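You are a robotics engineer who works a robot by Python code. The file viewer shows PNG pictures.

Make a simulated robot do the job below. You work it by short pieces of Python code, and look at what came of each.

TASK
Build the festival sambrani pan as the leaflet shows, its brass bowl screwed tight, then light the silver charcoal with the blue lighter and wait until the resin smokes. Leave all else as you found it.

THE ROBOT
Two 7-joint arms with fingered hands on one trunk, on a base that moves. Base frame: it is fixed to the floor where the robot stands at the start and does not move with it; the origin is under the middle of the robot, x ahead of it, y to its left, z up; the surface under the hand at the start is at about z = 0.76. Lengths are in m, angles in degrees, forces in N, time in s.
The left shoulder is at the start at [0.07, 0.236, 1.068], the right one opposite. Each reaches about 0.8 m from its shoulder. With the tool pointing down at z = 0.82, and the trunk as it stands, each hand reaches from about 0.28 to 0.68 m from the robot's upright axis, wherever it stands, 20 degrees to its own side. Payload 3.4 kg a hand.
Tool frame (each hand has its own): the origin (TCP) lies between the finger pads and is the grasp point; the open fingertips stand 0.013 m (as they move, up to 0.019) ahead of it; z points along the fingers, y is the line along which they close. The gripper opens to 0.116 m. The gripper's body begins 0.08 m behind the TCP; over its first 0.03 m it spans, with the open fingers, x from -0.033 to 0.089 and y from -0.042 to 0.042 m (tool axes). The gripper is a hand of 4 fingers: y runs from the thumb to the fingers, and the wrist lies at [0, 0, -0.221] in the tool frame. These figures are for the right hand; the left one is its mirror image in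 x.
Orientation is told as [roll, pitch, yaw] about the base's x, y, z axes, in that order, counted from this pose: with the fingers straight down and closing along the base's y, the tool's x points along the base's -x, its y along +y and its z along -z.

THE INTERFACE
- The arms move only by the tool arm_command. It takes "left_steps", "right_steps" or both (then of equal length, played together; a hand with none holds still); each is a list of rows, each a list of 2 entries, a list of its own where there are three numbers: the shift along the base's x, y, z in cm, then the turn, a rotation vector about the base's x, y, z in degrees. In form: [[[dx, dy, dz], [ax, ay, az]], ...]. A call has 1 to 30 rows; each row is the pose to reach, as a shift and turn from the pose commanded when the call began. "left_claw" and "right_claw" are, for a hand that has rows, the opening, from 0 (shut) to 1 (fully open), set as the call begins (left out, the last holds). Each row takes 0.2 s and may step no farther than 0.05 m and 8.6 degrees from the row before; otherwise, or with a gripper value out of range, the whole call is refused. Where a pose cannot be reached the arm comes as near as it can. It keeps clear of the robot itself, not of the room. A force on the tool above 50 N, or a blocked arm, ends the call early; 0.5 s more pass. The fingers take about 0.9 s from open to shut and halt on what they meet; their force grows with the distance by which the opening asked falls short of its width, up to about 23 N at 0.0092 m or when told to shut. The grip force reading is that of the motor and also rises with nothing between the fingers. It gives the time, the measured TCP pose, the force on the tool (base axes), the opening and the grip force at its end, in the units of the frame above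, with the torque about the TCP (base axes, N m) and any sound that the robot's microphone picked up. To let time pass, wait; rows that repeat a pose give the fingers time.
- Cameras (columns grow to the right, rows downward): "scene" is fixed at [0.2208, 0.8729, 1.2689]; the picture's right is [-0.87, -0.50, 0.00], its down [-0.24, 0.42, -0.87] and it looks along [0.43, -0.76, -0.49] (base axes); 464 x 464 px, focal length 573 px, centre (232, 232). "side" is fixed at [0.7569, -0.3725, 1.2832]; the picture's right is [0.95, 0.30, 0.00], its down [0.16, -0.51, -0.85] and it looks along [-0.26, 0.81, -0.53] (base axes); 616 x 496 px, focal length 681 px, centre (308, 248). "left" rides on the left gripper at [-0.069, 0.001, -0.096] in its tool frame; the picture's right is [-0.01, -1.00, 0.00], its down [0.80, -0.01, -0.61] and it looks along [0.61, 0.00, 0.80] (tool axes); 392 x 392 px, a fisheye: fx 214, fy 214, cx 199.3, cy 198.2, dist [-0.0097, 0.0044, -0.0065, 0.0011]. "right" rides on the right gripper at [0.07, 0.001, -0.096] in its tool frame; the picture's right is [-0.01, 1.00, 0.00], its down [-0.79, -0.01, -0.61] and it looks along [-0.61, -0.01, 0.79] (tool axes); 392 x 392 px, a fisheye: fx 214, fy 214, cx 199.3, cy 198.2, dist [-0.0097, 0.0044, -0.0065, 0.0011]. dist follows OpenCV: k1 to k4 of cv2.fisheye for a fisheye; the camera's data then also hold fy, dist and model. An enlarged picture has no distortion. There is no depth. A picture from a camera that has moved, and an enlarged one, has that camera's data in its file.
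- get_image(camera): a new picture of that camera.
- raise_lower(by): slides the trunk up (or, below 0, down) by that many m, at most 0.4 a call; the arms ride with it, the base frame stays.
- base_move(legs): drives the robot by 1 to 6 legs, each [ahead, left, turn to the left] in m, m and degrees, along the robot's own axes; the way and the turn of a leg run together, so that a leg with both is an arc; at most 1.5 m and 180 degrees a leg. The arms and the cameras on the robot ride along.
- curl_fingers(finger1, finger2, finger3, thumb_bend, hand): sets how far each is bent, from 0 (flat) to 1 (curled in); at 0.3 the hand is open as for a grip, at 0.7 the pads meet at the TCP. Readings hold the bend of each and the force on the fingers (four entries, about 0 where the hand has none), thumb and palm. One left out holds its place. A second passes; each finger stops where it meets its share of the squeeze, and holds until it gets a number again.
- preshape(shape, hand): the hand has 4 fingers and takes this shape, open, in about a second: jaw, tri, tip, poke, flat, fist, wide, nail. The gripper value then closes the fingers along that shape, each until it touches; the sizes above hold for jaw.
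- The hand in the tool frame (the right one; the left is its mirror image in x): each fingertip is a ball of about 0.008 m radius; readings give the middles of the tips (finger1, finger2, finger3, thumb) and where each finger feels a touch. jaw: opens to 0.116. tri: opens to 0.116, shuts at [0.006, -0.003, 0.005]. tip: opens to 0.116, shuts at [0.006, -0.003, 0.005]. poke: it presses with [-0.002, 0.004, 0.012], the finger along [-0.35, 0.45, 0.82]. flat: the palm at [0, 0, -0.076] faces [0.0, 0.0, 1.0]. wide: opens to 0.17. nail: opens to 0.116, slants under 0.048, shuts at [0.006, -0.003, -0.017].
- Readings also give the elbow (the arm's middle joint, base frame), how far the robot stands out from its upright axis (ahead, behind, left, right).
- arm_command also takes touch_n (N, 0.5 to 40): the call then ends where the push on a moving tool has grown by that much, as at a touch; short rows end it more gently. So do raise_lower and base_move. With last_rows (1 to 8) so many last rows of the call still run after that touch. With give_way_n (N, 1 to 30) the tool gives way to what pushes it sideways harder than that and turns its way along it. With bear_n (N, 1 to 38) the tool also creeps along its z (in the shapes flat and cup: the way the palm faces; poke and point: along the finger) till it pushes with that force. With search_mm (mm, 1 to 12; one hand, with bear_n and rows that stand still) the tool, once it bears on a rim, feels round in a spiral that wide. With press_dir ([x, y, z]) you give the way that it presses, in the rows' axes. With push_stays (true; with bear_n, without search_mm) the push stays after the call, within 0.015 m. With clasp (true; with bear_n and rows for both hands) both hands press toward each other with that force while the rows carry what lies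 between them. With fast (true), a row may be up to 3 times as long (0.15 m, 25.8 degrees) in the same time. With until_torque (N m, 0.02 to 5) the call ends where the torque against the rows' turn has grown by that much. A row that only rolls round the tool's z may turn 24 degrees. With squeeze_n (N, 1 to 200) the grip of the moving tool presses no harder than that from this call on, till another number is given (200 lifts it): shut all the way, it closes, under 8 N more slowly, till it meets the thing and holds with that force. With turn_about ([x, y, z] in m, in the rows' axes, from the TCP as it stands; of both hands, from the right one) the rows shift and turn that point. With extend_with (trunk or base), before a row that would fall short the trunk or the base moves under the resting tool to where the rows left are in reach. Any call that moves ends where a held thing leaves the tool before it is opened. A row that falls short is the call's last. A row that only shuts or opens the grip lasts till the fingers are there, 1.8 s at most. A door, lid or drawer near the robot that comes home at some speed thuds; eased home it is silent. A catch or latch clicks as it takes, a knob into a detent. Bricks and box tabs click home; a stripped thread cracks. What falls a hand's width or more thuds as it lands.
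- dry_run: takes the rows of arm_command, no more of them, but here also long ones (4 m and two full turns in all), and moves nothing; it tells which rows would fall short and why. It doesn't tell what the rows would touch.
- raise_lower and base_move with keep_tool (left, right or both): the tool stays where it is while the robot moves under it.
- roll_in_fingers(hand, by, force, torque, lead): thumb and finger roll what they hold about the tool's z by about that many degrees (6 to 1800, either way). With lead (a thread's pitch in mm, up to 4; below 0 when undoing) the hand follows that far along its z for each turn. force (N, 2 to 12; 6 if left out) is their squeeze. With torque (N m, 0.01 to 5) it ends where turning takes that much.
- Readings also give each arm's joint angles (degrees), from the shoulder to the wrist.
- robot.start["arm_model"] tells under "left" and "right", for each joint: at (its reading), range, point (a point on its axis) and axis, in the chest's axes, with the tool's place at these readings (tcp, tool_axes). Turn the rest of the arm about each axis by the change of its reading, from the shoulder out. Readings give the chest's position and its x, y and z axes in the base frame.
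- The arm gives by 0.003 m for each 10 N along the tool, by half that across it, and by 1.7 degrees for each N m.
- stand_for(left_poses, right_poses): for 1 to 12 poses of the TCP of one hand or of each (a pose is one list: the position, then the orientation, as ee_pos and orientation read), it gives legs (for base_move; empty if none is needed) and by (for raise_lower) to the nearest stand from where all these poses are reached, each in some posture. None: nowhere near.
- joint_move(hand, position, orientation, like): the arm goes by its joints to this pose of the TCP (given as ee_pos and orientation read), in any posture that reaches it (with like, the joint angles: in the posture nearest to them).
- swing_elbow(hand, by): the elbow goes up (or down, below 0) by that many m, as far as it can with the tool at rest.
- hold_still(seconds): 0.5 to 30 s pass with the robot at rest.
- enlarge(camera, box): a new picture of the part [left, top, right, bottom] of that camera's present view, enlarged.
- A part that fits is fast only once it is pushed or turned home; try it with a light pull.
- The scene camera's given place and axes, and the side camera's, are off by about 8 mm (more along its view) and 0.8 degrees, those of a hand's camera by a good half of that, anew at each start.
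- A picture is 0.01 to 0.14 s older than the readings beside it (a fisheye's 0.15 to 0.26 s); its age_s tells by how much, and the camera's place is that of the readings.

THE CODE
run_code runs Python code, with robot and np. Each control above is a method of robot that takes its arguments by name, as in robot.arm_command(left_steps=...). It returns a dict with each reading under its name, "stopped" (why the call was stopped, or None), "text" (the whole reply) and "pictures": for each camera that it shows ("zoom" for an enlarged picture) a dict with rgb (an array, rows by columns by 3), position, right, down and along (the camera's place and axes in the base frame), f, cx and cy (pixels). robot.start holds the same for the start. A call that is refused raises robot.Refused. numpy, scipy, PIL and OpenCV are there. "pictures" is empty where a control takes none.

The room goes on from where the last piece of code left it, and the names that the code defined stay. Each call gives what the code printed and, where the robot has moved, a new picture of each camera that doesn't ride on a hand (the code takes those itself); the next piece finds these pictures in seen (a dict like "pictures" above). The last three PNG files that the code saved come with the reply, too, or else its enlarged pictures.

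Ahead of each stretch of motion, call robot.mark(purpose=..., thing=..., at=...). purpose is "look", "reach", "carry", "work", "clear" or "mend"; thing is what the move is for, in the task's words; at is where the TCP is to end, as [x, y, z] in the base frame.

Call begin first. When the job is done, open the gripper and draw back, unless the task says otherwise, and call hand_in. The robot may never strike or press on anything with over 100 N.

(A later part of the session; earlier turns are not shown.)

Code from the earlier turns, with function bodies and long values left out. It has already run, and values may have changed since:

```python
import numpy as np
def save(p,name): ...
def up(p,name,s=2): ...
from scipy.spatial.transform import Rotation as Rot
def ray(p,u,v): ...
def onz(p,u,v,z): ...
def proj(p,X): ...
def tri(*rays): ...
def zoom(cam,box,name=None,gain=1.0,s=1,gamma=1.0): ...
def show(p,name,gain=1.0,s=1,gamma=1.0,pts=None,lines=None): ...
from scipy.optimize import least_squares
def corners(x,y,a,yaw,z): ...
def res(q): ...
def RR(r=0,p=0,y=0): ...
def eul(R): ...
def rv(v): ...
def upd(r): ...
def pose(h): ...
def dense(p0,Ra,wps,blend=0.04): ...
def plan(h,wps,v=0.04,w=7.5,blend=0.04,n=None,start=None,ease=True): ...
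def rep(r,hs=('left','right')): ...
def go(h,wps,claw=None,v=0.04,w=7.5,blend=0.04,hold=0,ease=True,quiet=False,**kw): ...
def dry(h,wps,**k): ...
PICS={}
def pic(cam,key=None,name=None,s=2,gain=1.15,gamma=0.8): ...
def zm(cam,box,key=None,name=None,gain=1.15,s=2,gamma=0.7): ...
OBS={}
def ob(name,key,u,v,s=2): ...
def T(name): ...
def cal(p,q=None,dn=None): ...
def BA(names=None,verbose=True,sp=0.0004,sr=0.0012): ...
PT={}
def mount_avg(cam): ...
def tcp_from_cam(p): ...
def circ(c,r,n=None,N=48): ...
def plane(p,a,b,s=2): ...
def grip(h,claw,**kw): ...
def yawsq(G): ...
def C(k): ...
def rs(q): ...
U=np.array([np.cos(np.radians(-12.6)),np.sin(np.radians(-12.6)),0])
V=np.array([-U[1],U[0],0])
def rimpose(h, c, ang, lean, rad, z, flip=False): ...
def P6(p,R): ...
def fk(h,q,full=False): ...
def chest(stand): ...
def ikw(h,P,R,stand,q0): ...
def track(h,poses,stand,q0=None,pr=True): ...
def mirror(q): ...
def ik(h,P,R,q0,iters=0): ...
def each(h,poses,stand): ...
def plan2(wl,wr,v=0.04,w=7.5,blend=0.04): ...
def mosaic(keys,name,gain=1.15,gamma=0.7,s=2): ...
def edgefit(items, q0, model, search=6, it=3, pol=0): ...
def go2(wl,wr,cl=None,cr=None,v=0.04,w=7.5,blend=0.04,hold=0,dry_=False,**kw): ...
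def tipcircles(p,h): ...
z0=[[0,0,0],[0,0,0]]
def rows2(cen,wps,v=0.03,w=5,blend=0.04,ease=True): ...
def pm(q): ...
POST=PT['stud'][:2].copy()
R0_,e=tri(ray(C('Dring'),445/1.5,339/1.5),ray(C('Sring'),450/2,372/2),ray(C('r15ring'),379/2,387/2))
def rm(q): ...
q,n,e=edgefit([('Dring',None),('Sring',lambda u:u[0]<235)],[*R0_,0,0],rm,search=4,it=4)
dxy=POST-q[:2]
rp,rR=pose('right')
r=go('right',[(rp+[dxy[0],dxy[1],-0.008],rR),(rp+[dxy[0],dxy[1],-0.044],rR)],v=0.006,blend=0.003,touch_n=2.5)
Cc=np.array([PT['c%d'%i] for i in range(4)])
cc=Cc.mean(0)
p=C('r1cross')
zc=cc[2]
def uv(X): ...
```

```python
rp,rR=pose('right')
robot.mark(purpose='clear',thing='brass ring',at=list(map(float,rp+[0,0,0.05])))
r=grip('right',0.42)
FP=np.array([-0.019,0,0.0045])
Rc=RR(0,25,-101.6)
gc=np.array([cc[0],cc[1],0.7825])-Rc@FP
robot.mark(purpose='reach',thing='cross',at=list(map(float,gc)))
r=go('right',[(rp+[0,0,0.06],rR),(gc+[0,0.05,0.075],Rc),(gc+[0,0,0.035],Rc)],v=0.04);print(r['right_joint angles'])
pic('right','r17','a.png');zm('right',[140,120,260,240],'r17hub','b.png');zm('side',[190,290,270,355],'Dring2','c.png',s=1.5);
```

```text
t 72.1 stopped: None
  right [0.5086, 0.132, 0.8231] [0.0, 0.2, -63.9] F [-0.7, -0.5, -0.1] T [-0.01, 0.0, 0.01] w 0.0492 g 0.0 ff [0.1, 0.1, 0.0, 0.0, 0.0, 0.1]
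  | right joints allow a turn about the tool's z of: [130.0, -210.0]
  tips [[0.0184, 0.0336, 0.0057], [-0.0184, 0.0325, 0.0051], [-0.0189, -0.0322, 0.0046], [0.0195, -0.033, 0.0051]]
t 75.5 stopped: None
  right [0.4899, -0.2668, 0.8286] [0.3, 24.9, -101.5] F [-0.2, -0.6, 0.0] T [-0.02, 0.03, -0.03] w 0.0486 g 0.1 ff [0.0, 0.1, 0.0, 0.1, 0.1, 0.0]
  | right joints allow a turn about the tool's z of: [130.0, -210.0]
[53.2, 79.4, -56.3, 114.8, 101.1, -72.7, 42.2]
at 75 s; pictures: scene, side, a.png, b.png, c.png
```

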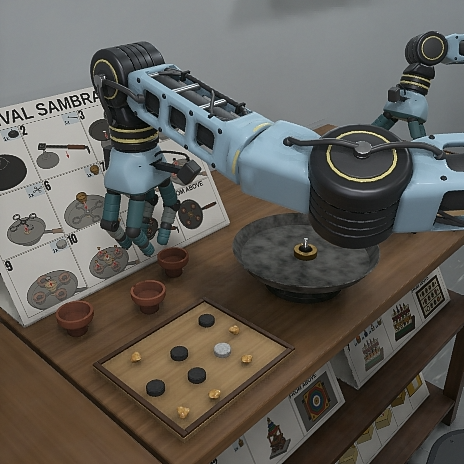

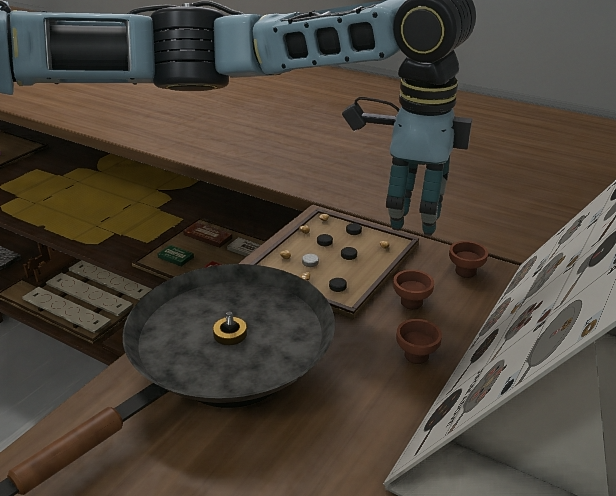

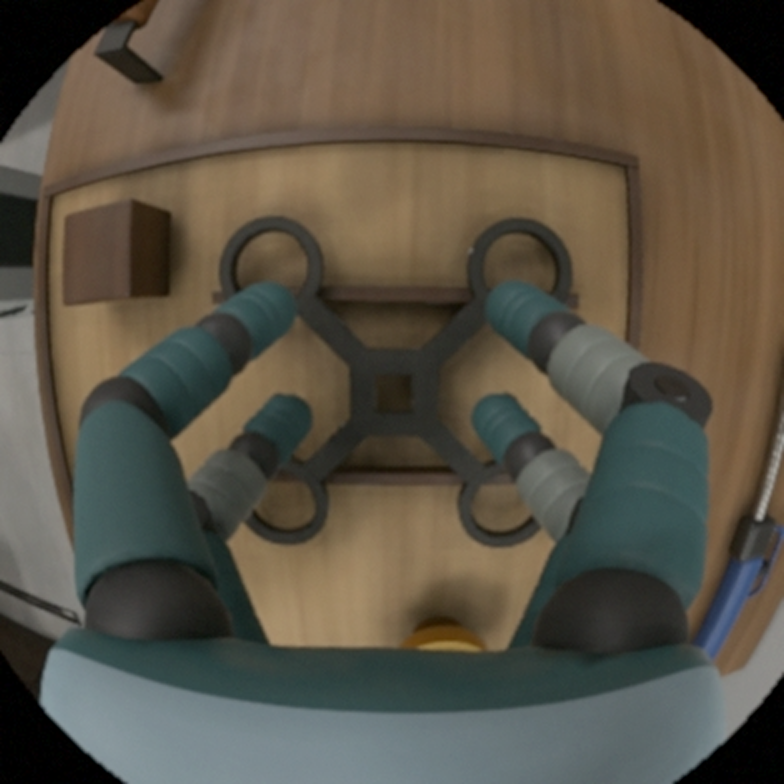

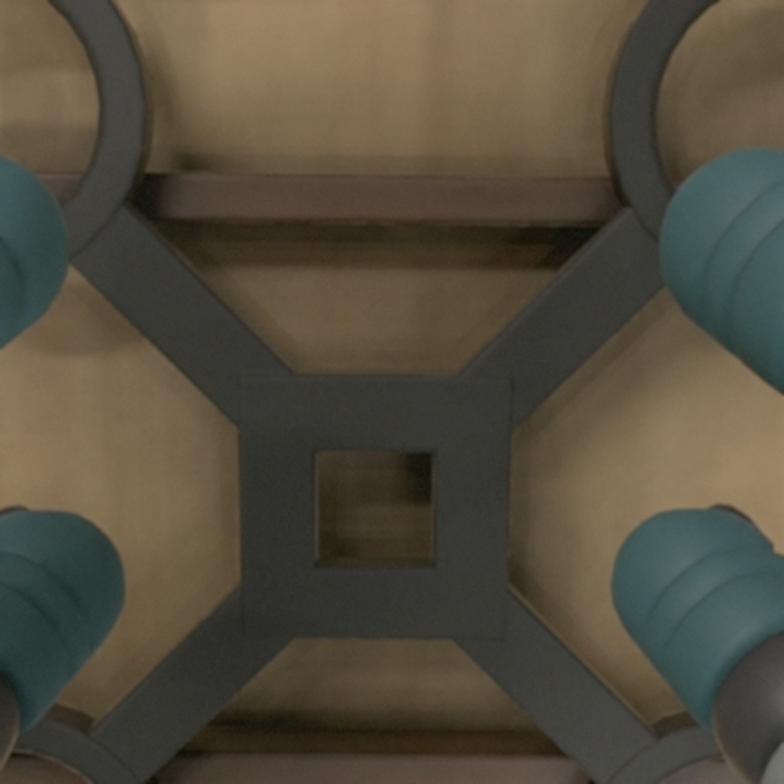

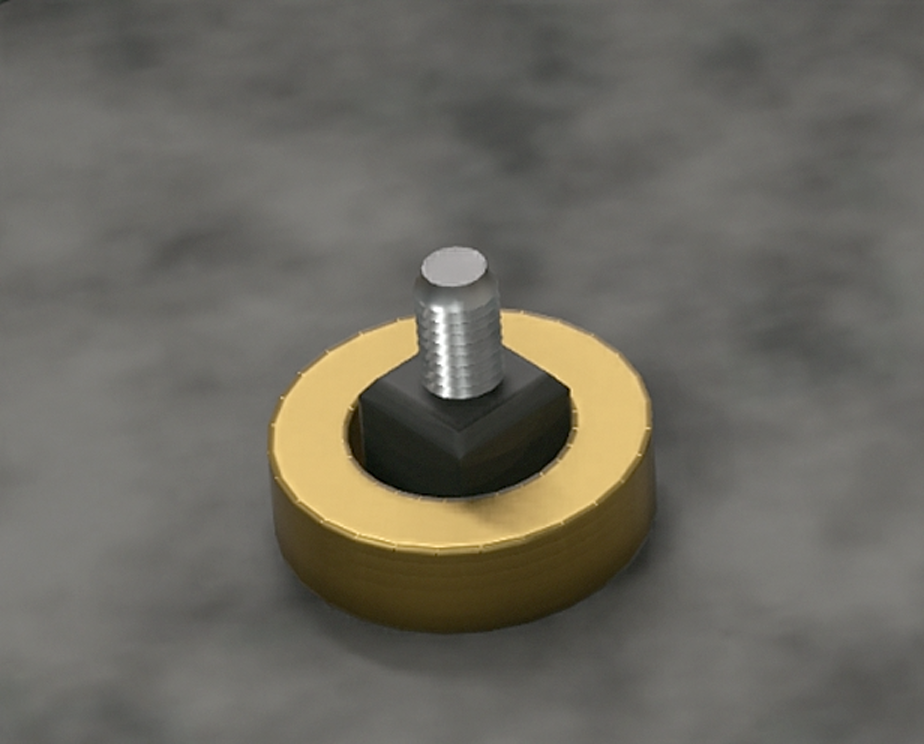

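```python
for n,a,b in [('c1',(314,449),(122,801)),('c2',(435,450),(21,776)),('c3',(435,569),(68,744)),('c0',(315,569),(165,771))]:
    ob(n,'r17hub',*a);ob(n,'Sbowl',*b)
ob('t2fr','Sbowl',207,212);ob('t2fl','r17',638,158)
ob('ring','r11ring',*(proj(C('r11ring'),[0.4609,-0.4987,0.7793])),1);OBS['ring']=OBS['ring'][:2]
ob('ring','r12ring',362,253);ob('ring','Sbowl',645,349)
print(mount_avg('left'),mount_avg('right'))
BA(sp=0.0008,sr=0.0017)
Cc=np.array([PT['c%d'%i] for i in range(4)]);cc=Cc.mean(0);print(cc,yawsq(Cc),np.linalg.norm(Cc-np.roll(Cc,1,0),axis=1),PT['ring'],PT['stud'])
p=C('r17hub');X=np.array([onz(p,u/2,v/2,cc[2]) for u,v in [(240,378),(512,378),(506,638),(243,636)]]);print(X.mean(0),yawsq(X[::-1]),np.linalg.norm(X-np.roll(X,1,0),axis=1))
tp,tR=tcp_from_cam(PICS['r17hub']);print(tp,pose('right')[0],eul(tR))
```

```text
(9, array([0.0011, 0.001 , 0.0008])) (18, array([0.0009, 0.0006, 0.0009]))
cost 43.634839891512236 380
scene [-0.4 -7.3  7.6] [-0.08  0.14  0.27]
side [ 0.2 -1.7  5.3] [-0.22 -0.07 -0.05]
left [2.  0.1 8.2] [-0.04  0.4   0.29]
right [1.5 1.3 3.7] [-0.09  0.27 -0.37]
pose dev max [0.0007 0.0012 0.0006 0.0015 0.0014 0.0009]
[ 0.4863 -0.2797  0.7835] [np.float64(-11.135087258599683), np.float64(-11.926469172155208), np.float64(-10.815764773531981), np.float64(-12.543735214208112)] [0.0151 0.0149 0.0151 0.0151] [ 0.4614 -0.4993  0.7769] [0.502  0.1507 0.8379]
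[ 0.487  -0.2792  0.7835] [np.float64(-12.030348564369824), np.float64(-11.660428903577298), np.float64(-11.554776815192639), np.float64(-12.29088228128765)] [0.033  0.0332 0.0332 0.0336]
[ 0.4896 -0.2655  0.8282] [ 0.4899 -0.2668  0.8286] [   0.1338   24.9069 -101.44  ]
at 75 s; pictures: none, as the robot has not moved
```

```python
def best(h,key):
    a,Ra=pose(h);b,Rb=tcp_from_cam(PICS[key]);return b,Rb
def rel(h,key,P,R):
    # target for go(): shift measured against the camera's own pose reading
    a,Ra=pose(h);b,Rb=tcp_from_cam(PICS[key]);return P+(a-b),R@Rb.T@Ra
Rc=RR(0,25,-101.9)
gc=np.array([0.487,-0.2792,0.7817])-Rc@FP
P,R=rel('right','r17hub',gc,Rc)
r=go('right',[(P,R)],v=0.012,claw=0.38)
def shut(h,n=None,rows=1,**kw):
    if n is not None: kw['squeeze_n']=n
    r=upd(robot.arm_command(**{h+'_steps':[z0]*rows,h+'_claw':0.0},**kw))
    k=0
    while r[h+'_gripper_force']<0.8*(n or 20) and k<4:
        r=upd(robot.hold_still(seconds=0.5));k+=1
    rep(r,(h,));print('  tips',r[h+'_fingertips'],'touch',r.get(h+'_touch'),'waits',k);return r
zm('right',[140,140,260,260],'r18hub','a.png')
r=shut('right',14)
zm('right',[140,140,260,260],'r19hub','b.png');
```

```text
t 77.7 stopped: None
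  right [0.4905, -0.2622, 0.7955] [0.1, 24.9, -102.0] F [-0.3, 0.0, 0.1] T [0.02, -0.01, 0.04] w 0.0442 g 0.0 ff [0.1, 0.0, 0.0, 0.1, 0.0, 0.0]
  | right joints allow a turn about the tool's z of: [130.0, -210.0]
t 82.9 stopped: None
  right [0.4905, -0.2619, 0.7953] [0.1, 24.9, -102.0] F [0.4, -0.2, -1.4] T [0.0, 0.01, -0.01] w 0.0065 g 14.2 ff [0.1, 13.0, 13.0, 0.1, 0.0, 0.0]
  | right joints allow a turn about the tool's z of: [130.0, -210.0]
  tips [[0.019, 0.0065, 0.0041], [-0.0193, 0.0222, 0.0036], [-0.0183, -0.0216, 0.0044], [0.0191, -0.003, 0.004]] touch [None, [-0.0188, 0.0178, 0.0044], [-0.0194, -0.0165, 0.004], None] waits 0
at 83 s; pictures: scene, side, a.png, b.png
```

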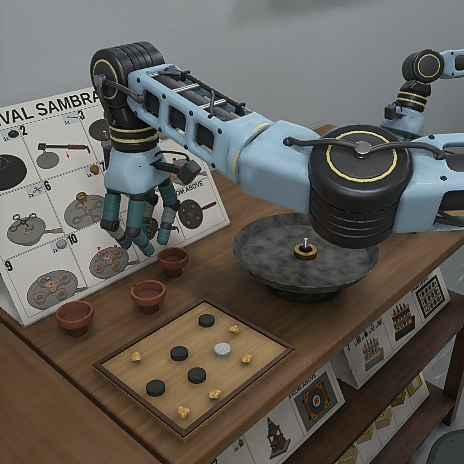

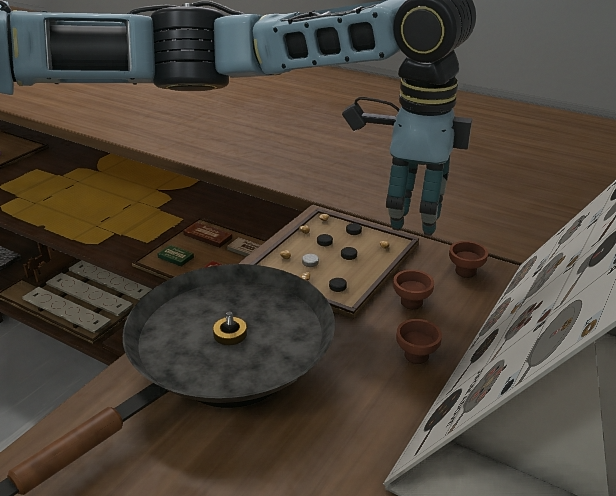

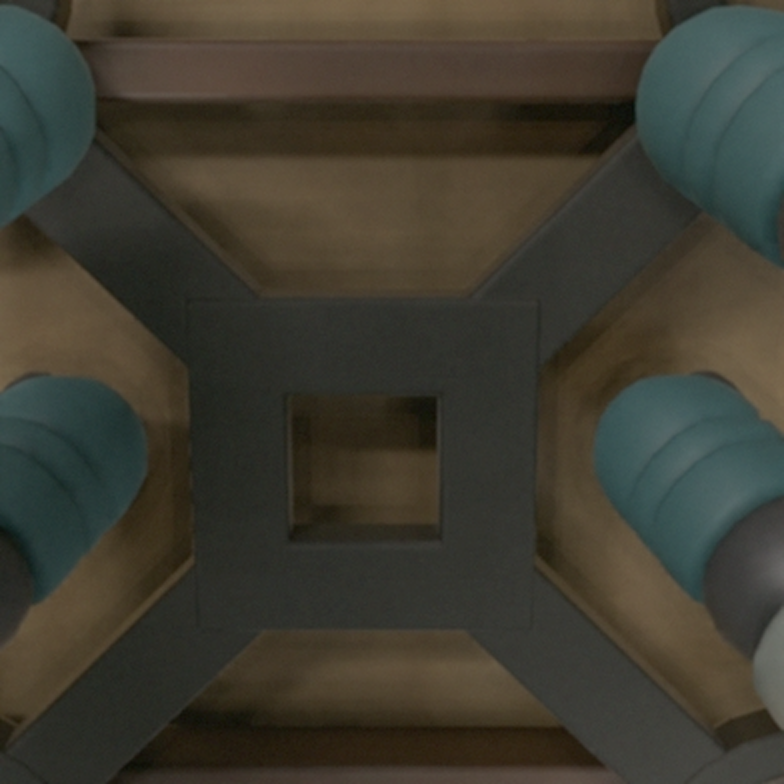

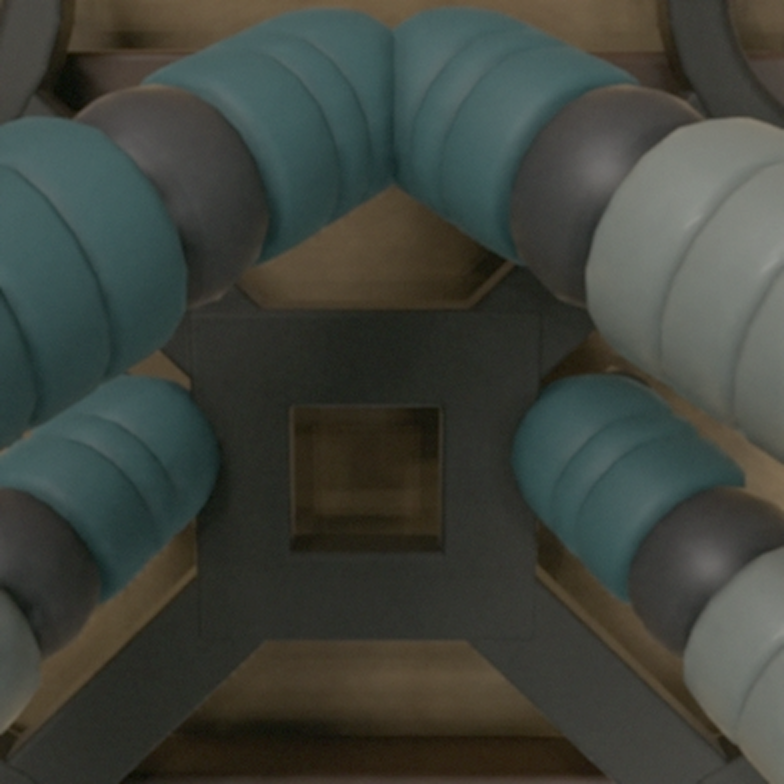

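```python
rp,rR=pose('right');POST=PT['stud'][:2].copy()
Rt=RR(0,25,-114.0)
tgt=np.r_[POST,0.855]-Rt@FP
robot.mark(purpose='carry',thing='cross',at=list(map(float,tgt-[0,0,0.033])))
wps=[(rp+[0,0,0.085],rR),(tgt+[0,-0.05,0.018],Rt),(tgt,Rt)]
d_=dry('right',wps,v=0.033)
r=go('right',wps,v=0.033);print(r['right_touch'],r['right_joint angles'])
zm('right',[140,140,260,260],'r20hub','a.png');zm('side',[130,230,330,380],'Dx','b.png',s=1.5);zm('scene',[240,170,370,300],'Sx','c.png');
```

```text
17 rows: every row is in reach
right fingertips at the last pose, as now bent (base frame): [[0.523, 0.178, 0.871], [0.522, 0.14, 0.855], [0.482, 0.158, 0.855], [0.514, 0.182, 0.871]]
t 87.6 stopped: None
  right [0.5105, 0.1647, 0.8661] [0.2, 24.9, -113.8] F [-0.6, 0.2, -1.9] T [0.05, -0.01, 0.0] w 0.0064 g 14.3 ff [0.0, 12.6, 12.5, 0.0, 0.0, 0.0]
  | right joints allow a turn about the tool's z of: [80.0, -280.0]
[None, [-0.0195, 0.0174, 0.0047], [-0.019, -0.0172, 0.0043], None] [74.9, 0.5, -74.3, 86.1, 66.6, -79.9, 105.1]
at 90 s; pictures: scene, side, a.png, b.png, c.png
```

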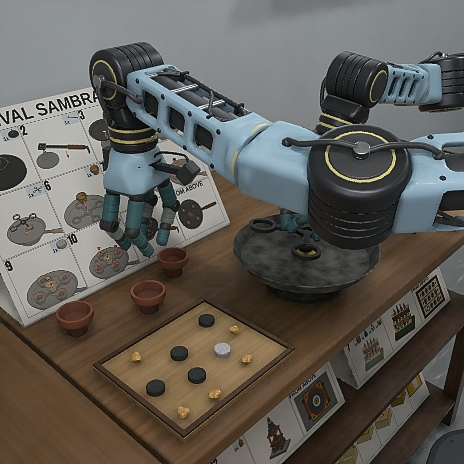

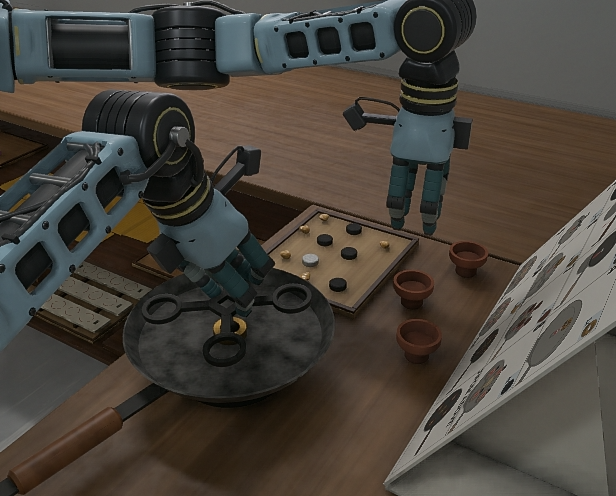

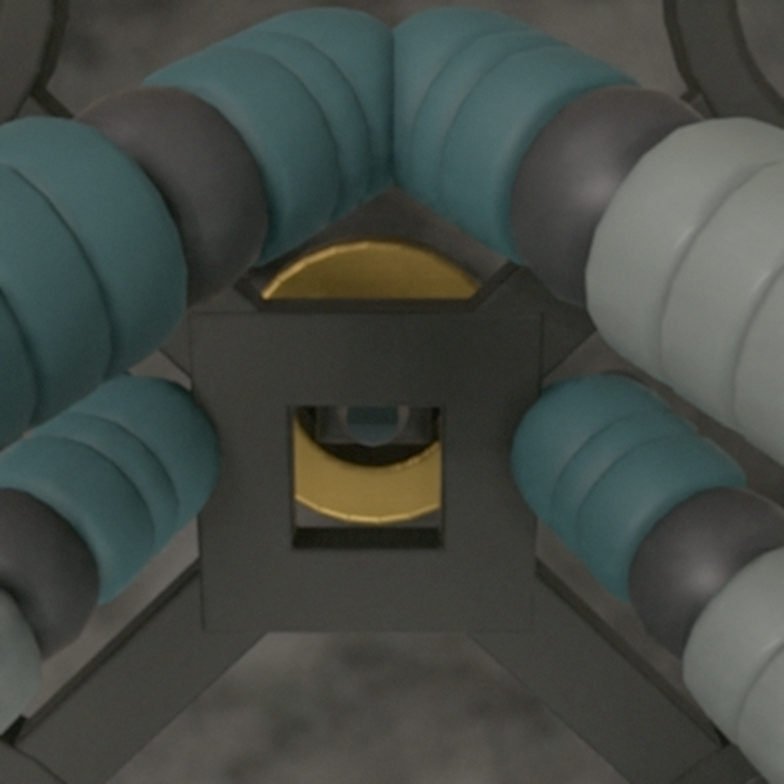

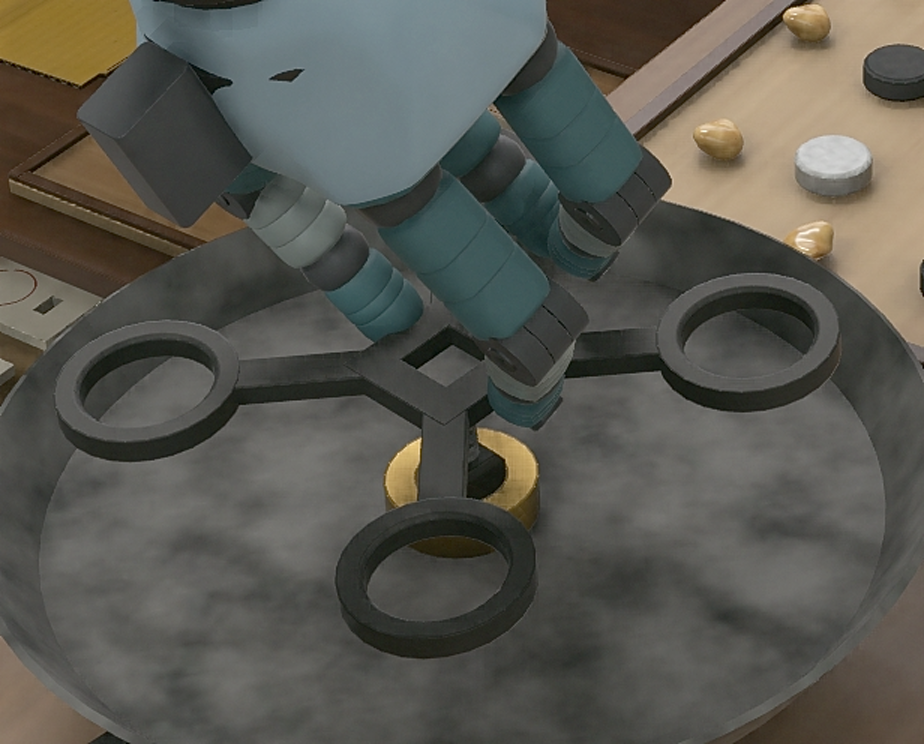

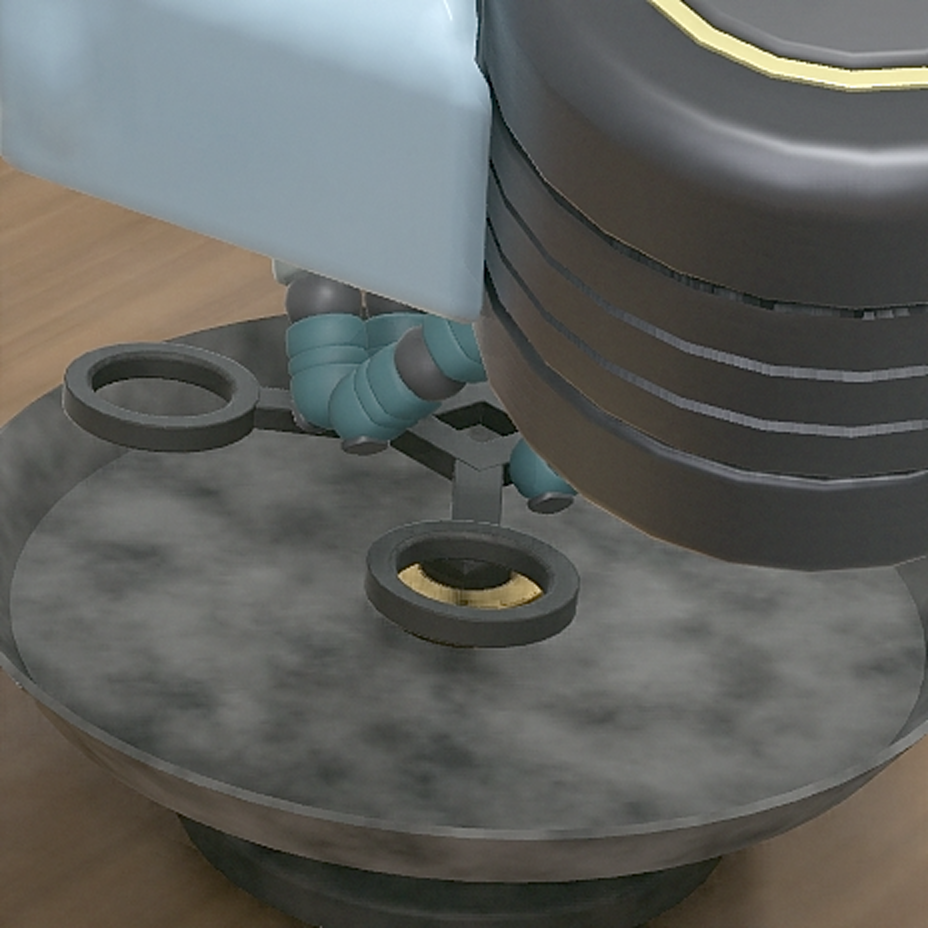

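```python
def xpt(q,loc):
    return q[:3]+Rot.from_euler('xyz',q[3:6],degrees=True).as_matrix()@np.array(loc)
def fitx(items,q0):
    def rs(q):
        r=[]
        for k,s,loc,uv,w in items:
            l=np.array(loc,float);l=l*np.array([q[6],q[6],1]) if abs(l[0])==1 else l
            r+=list((proj(C(k),xpt(q,l))*s-np.array(uv))*w)
        return r
    f=least_squares(rs,q0,x_scale=[.001]*3+[1]*3+[.001]);print(f.x,np.round(f.fun,1));return f.x
h_=0.0075
items=[('Dx',1.5,(-1,-1,0),(148,378),1),('Dx',1.5,(1,1,0),(749,328),1),('Dx',1.5,(1,-1,0),(436,564),1),('Sx',2,(1,1,0),(161,383),1),('Sx',2,(-1,1,0),(472,570),1),
 ('Dx',1.5,(-h_,-h_,0),(400,358),1),('Dx',1.5,(-h_,h_,0),(449,326),1),('Dx',1.5,(h_,-h_,0),(447,388),1),
 ('r20hub',2,(-h_,h_,0),(288,405),.2),('r20hub',2,(h_,h_,0),(443,406),.2),('r20hub',2,(h_,-h_,0),(443,548),.2),('r20hub',2,(-h_,-h_,0),(292,548),.2)]
qx=fitx(items,[*POST,0.857,0,0,-24,0.048])
print('stud in hand cam',proj(C('r20hub'),PT['stud'])*2)
```

```text
[  0.5012   0.1495   0.8543   4.5874  -0.3209 -23.9117   0.0481] [ 0.   1.5  0.6  2.   1.1  0.6  1.1 -0.2 -0.4  0.3  2.3  0.6  1.9 -1.1
  0.5 -2.7 -2.4  2.2 -2.1  2.  -2.4  2.2 -2.4  2.2]
stud in hand cam [360.3865 432.2245]
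at 90 s; pictures: none, as the robot has not moved
```

```python
def obj_move(h,cen,wps):
    # waypoints of a held point (position, added rotation) -> TCP waypoints
    p,R=pose(h);return [(np.array(c_)+Q@(p-cen),Q@R) for c_,Q in wps]
Q=rv([0,0,-24])@Rot.from_euler('xyz',qx[3:6],degrees=True).as_matrix().T
wps=obj_move('right',qx[:3],[(np.r_[POST,0.842],Q),(np.r_[POST,0.8235],Q)])
r=go('right',wps,v=0.005,w=2,blend=0.003,touch_n=2.5);print(r['right_touch'])
zm('right',[140,140,260,260],'r21hub','a.png');zm('side',[130,250,330,400],'Dx2','b.png',s=1.5);zm('scene',[240,180,370,310],'Sx2','c.png');
```

```text
t 95.0 stopped: stopped in row 9 (right hand): the force on the tool changed by as much as was asked; the commanded pose now lies on the row's line, as far along as the tool got
  right [0.5095, 0.1671, 0.8358] [-0.4, 20.4, -114.1] F [0.4, 2.9, -0.4] T [0.03, -0.02, -0.01] w 0.0065 g 14.0 ff [0.1, 13.0, 12.8, 0.0, 0.0, 0.0]
  | right joints allow a turn about the tool's z of: [80.0, -270.0]
  | stopped in row 9 (right hand): the force on the tool changed by as much as was asked; the commanded pose now lies on the row's line, as far along as the tool got
[None, [-0.0187, 0.0167, 0.004], [-0.0192, -0.0169, 0.0039], None]
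at 97 s; pictures: scene, side, a.png, b.png, c.png
```

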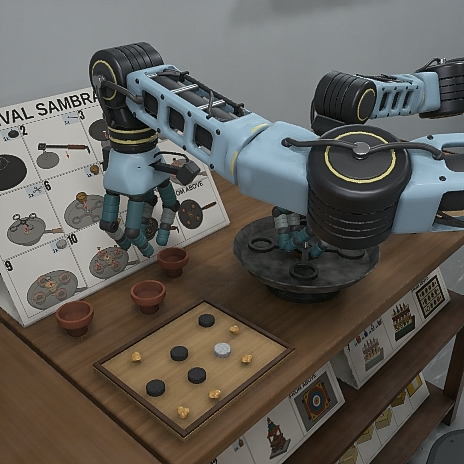

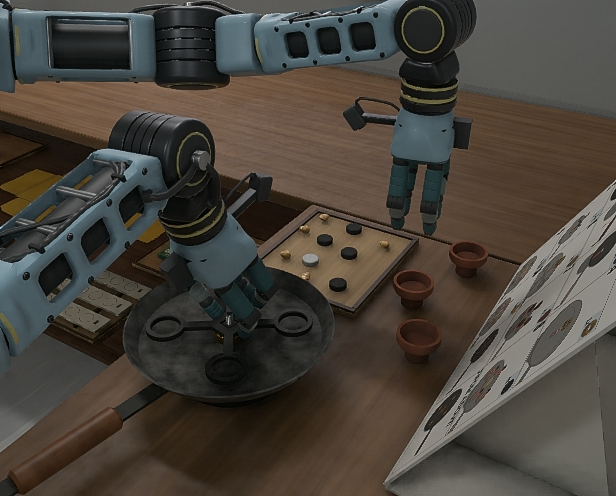

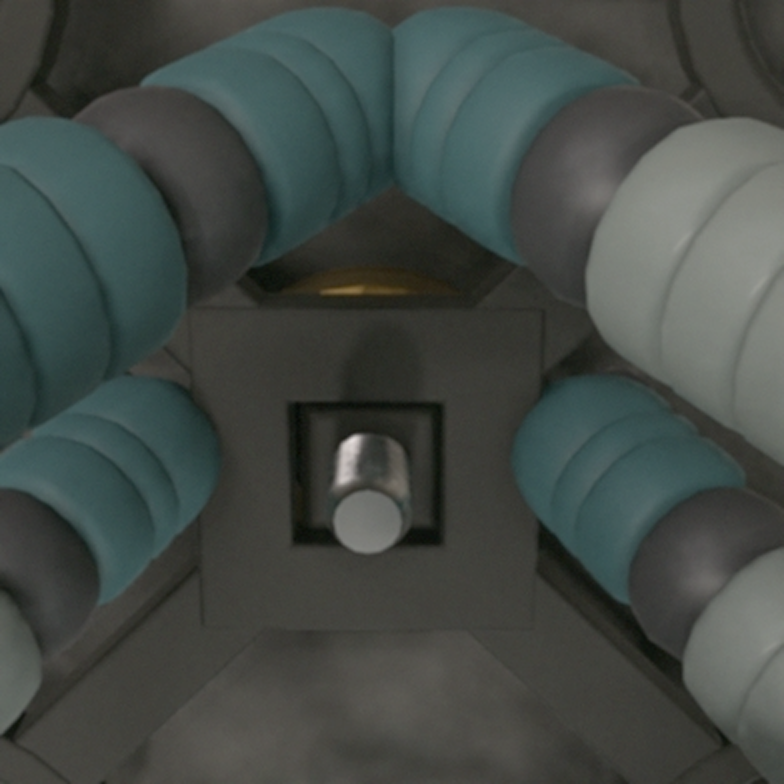

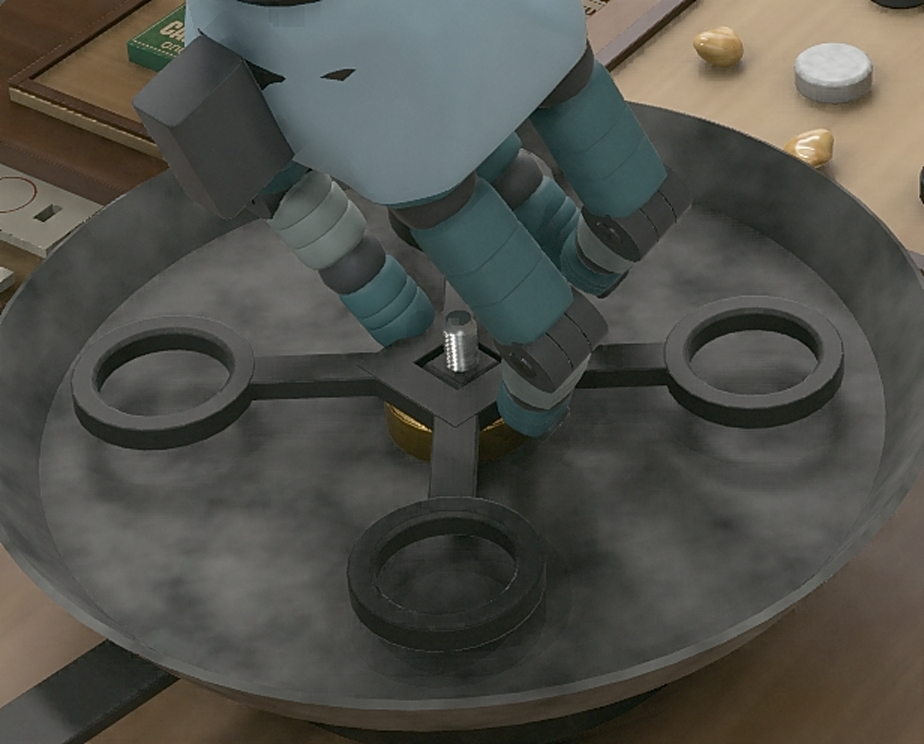

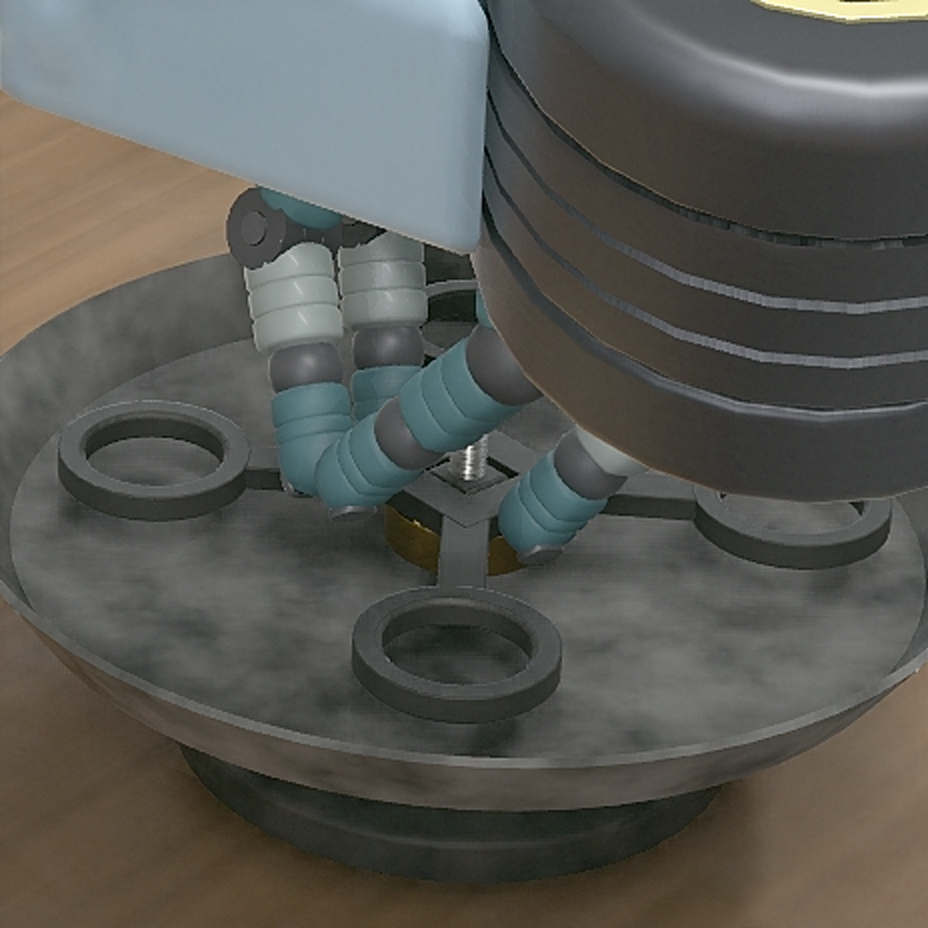

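```python
rp,rR=pose('right')
robot.mark(purpose='clear',thing='cross',at=list(map(float,rp+[0,0,0.05])))
r=grip('right',0.38)
B0=np.array([0.4800,-0.4200,0.7985])
robot.mark(purpose='reach',thing='brass bowl',at=list(map(float,B0)))
wps=[(rp+[0,0,0.055],rR),(B0+[0,0.04,0.075],RR(0,0,8)),(B0+[0,0,0.04],RR(0,0,15))]
r=go('right',wps,v=0.04,w=8.2,claw=0.47);print(r['right_joint angles'])
pic('right','r22');zm('right',[135,95,265,225],'r22bowl','a.png');zm('side',[130,250,330,400],'Dx3','b.png',s=1.5);zm('scene',[240,180,370,310],'Sx3','c.png');
```

```text
t 98.3 stopped: None
  right [0.5099, 0.165, 0.836] [-0.4, 20.3, -114.1] F [-0.5, 0.0, 0.1] T [-0.05, -0.02, -0.02] w 0.0437 g 0.0 ff [0.0, 0.0, 0.0, 0.0, 0.0, 0.0]
  | right joints allow a turn about the tool's z of: [80.0, -270.0]
  tips [[0.0186, 0.0294, 0.0041], [-0.019, 0.0307, 0.003], [-0.0188, -0.0315, 0.0036], [0.0187, -0.0288, 0.0047]]
t 103.4 stopped: None
  right [0.4787, -0.4207, 0.8375] [0.1, 0.3, 14.8] F [-0.4, -0.2, -0.6] T [0.02, 0.02, -0.01] w 0.0547 g 0.0 ff [0.1, 0.1, 0.0, 0.1, 0.0, 0.0]
  | right joints allow a turn about the tool's z of: [250.0, -80.0]
[63.3, 83.8, -62.5, 106.1, 87.6, -91.8, -83.2]
at 103 s; pictures: scene, side, a.png, b.png, c.png
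```

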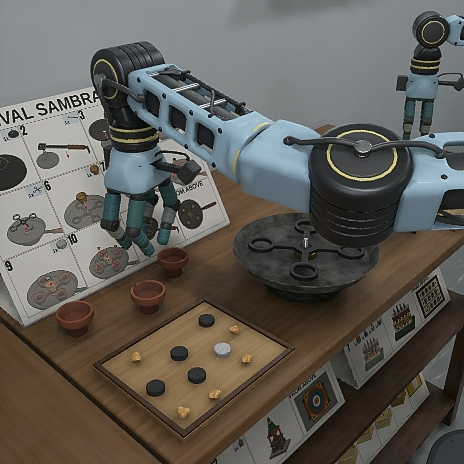

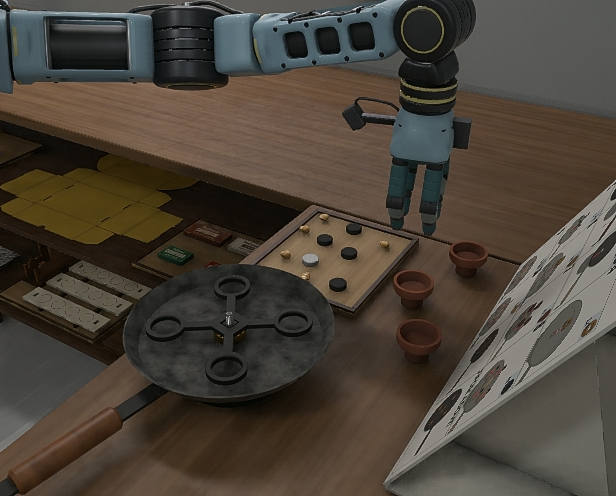

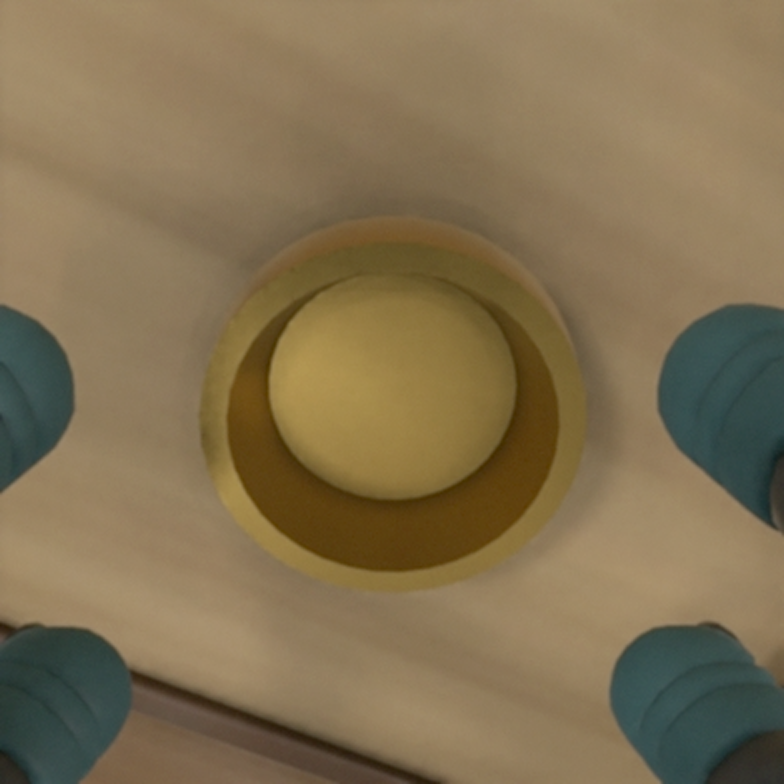

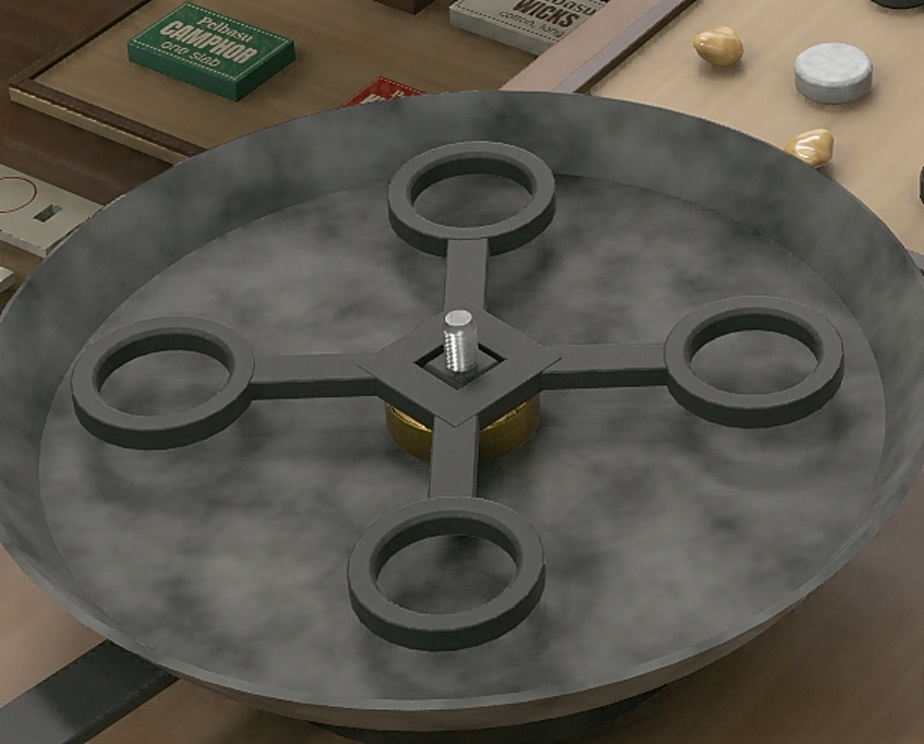

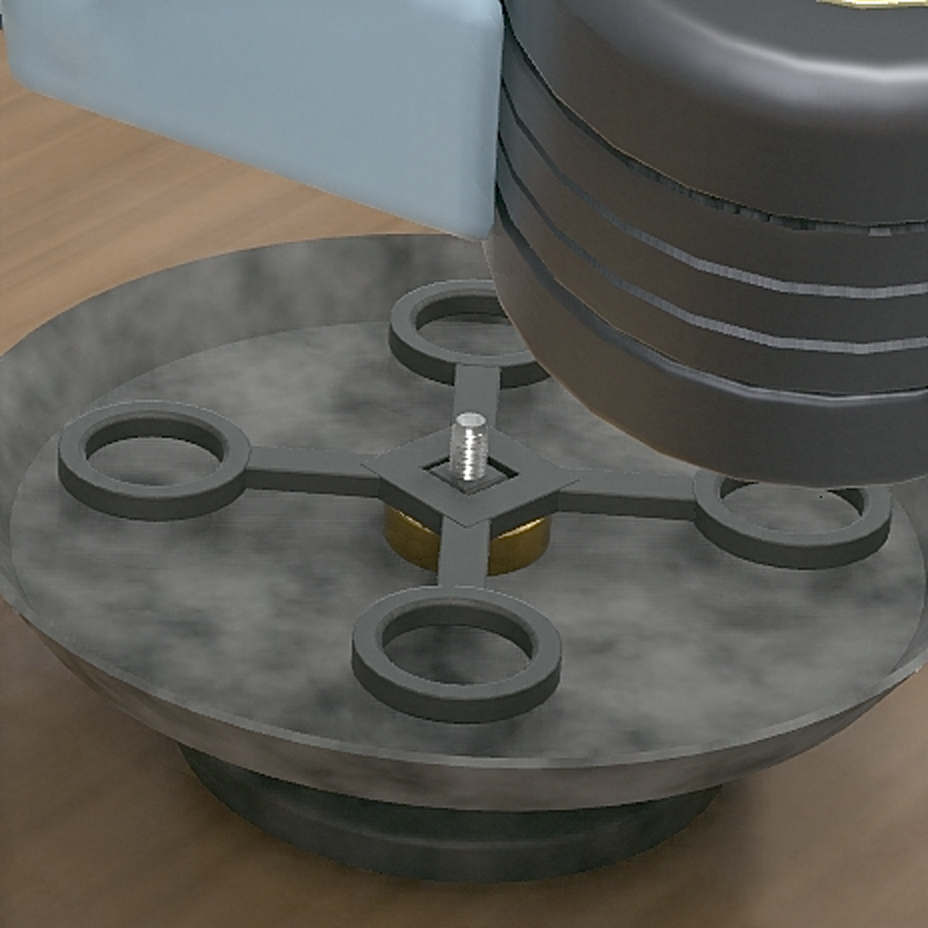

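```python
items=[('Dx3',1.5,(-1,-1,0),(163,372),1),('Dx3',1.5,(1,1,0),(754,351),1),('Dx3',1.5,(1,-1,0),(446,562),1),('Dx3',1.5,(-1,1,0),(471.5,189),1),
 ('Sx3',2,(1,1,0),(154,449),1),('Sx3',2,(-1,1,0),(457,643),1),('Sx3',2,(-1,-1,0),(792,498),.5)]
qx=fitx(items,[*POST,0.825,0,0,-24,0.048])
def bm(q): return [circ(q[:3],q[3],N=48),circ(q[:3],q[4],N=48)]
q,n,e=edgefit([('r22bowl',None),('r11bowl',None),('Sbowl',None)],[0.480,-0.42,0.7995,0.0245,0.0212],bm,search=5,it=5);print(q,n,e);BOWL=q
q2,n,e=edgefit([('r22bowl',None)],[q[0],q[1],q[3],q[4]],lambda a:bm([a[0],a[1],q[2],a[2],a[3]]),search=5,it=4);print(q2,n,e)
q3,n,e=edgefit([('r22bowl',None),('r11bowl',None)],[0.787,0.0172],lambda a:[circ([q[0],q[1],a[0]],a[1])],search=8,it=4);print('inner floor',q3,n,e)
L=bm(q)+[circ([q[0],q[1],q[2]-0.010],q[3]),circ([q[0],q[1],0.7665],0.014),circ([q[0],q[1],q3[0]],q3[1])]
show(C('Sbowl'),'a.png',1.15,2,0.7,lines=L);show(C('r22bowl'),'b.png',1.15,2,0.7,lines=L)
```

```text
[  0.5012   0.1509   0.8249   0.2151  -0.0233 -24.1261   0.0481] [-0.  -0.2  0.3 -0.5  0.1  0.4  0.2  0.2  0.6  0.  -0.1  0.2 -0.  -0.3]
[ 0.4809 -0.4194  0.7992  0.0248  0.0213] 166 0.28662518712583906
[ 0.4803 -0.4192  0.0248  0.0226] 25 0.5856012728390128
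inner floor [0.7864 0.0169] 53 0.25068723008365024
at 103 s; pictures: a.png, b.png
```

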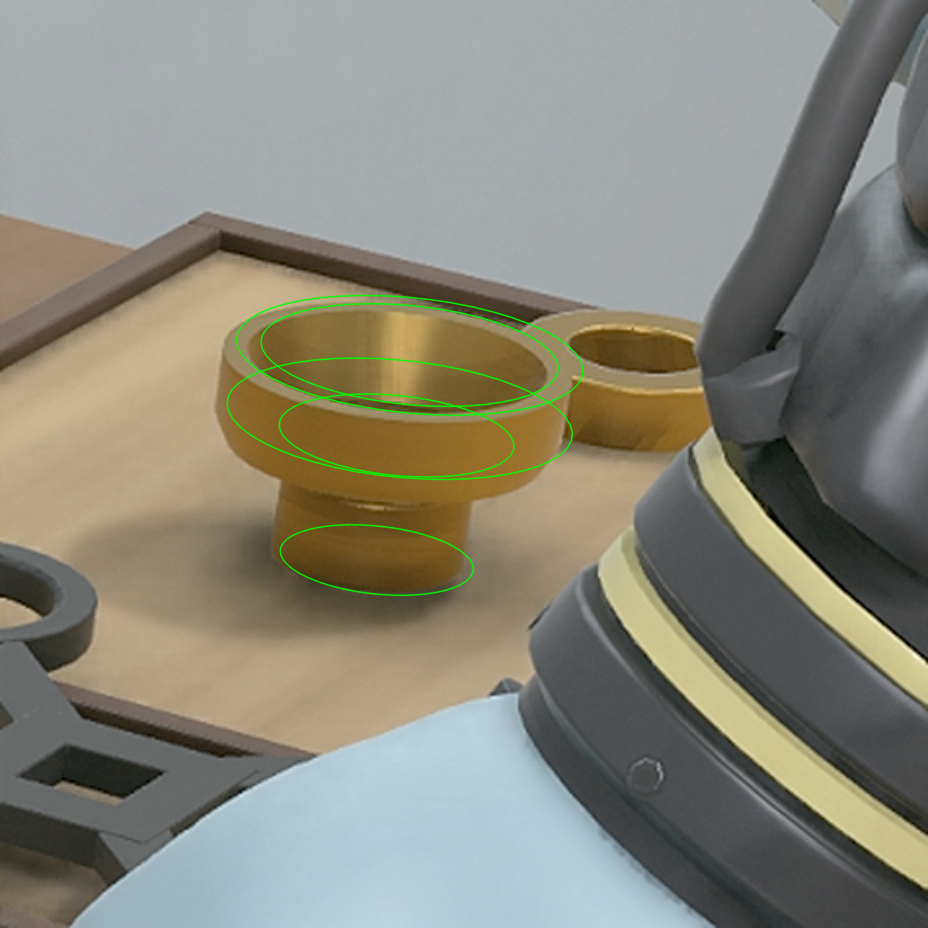

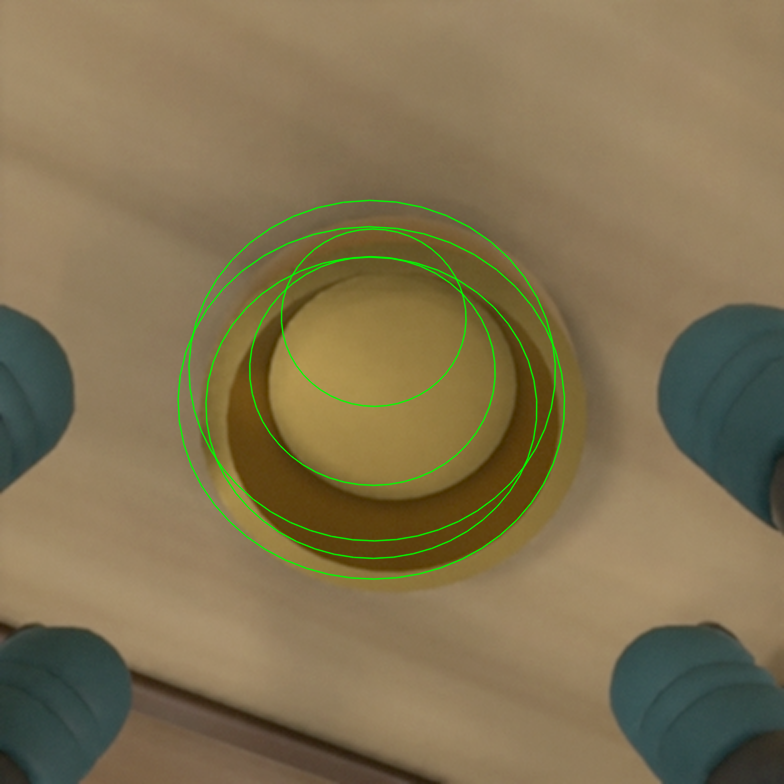

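```python
def circfit(key,pts,z,s=2):
    X=np.array([onz(C(key),u/s,v/s,z)[:2] for u,v in pts])
    f=least_squares(lambda q:np.linalg.norm(X-q[:2],axis=1)-q[2],[*X.mean(0),0.02]);return f.x
c_=circfit('r22bowl',[(200,415),(586,415),(393,241),(395,591)],0.7992);print(c_)
q2,n,e=edgefit([('r22bowl',None)],[c_[0],c_[1],0.7992],lambda a:bm([a[0],a[1],a[2],0.0248,0.0213]),search=3,it=3);print(q2,n,e)
P,R=rel('right','r22bowl',np.array([c_[0],c_[1],0.7985]),RR(0,0,15))
r=go('right',[(P,R)],v=0.014)
r=shut('right',23)
zm('right',[110,90,290,270],'r23bowl','a.png');
```

```text
[ 0.482  -0.4162  0.025 ]
[ 0.4815 -0.4165  0.8004] 71 0.24214980904657835
t 104.9 stopped: None
  right [0.4826, -0.4171, 0.7982] [-0.2, -0.1, 15.3] F [-0.2, 0.4, -0.1] T [-0.01, -0.01, 0.01] w 0.0547 g 0.0 ff [0.0, 0.0, 0.0, 0.0, 0.0, 0.0]
  | right joints allow a turn about the tool's z of: [250.0, -80.0]
t 108.7 stopped: None
  right [0.483, -0.416, 0.7953] [-0.1, -0.1, 15.3] F [-0.4, 0.4, -0.7] T [-0.02, 0.01, -0.02] w 0.031 g 16.2 ff [14.9, 14.8, 13.6, 0.0, 15.8, 0.1]
  tips [[0.0183, 0.0228, 0.0036], [-0.0194, 0.0204, 0.0047], [-0.0186, -0.0214, 0.0045], [0.019, -0.0232, 0.0039]] touch [[0.0159, 0.0192, 0.0048], [-0.0153, 0.0169, 0.0045], [-0.0143, -0.0176, 0.0035], [0.0158, -0.0177, 0.004]] waits 4
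at 109 s; pictures: scene, side, a.png
```

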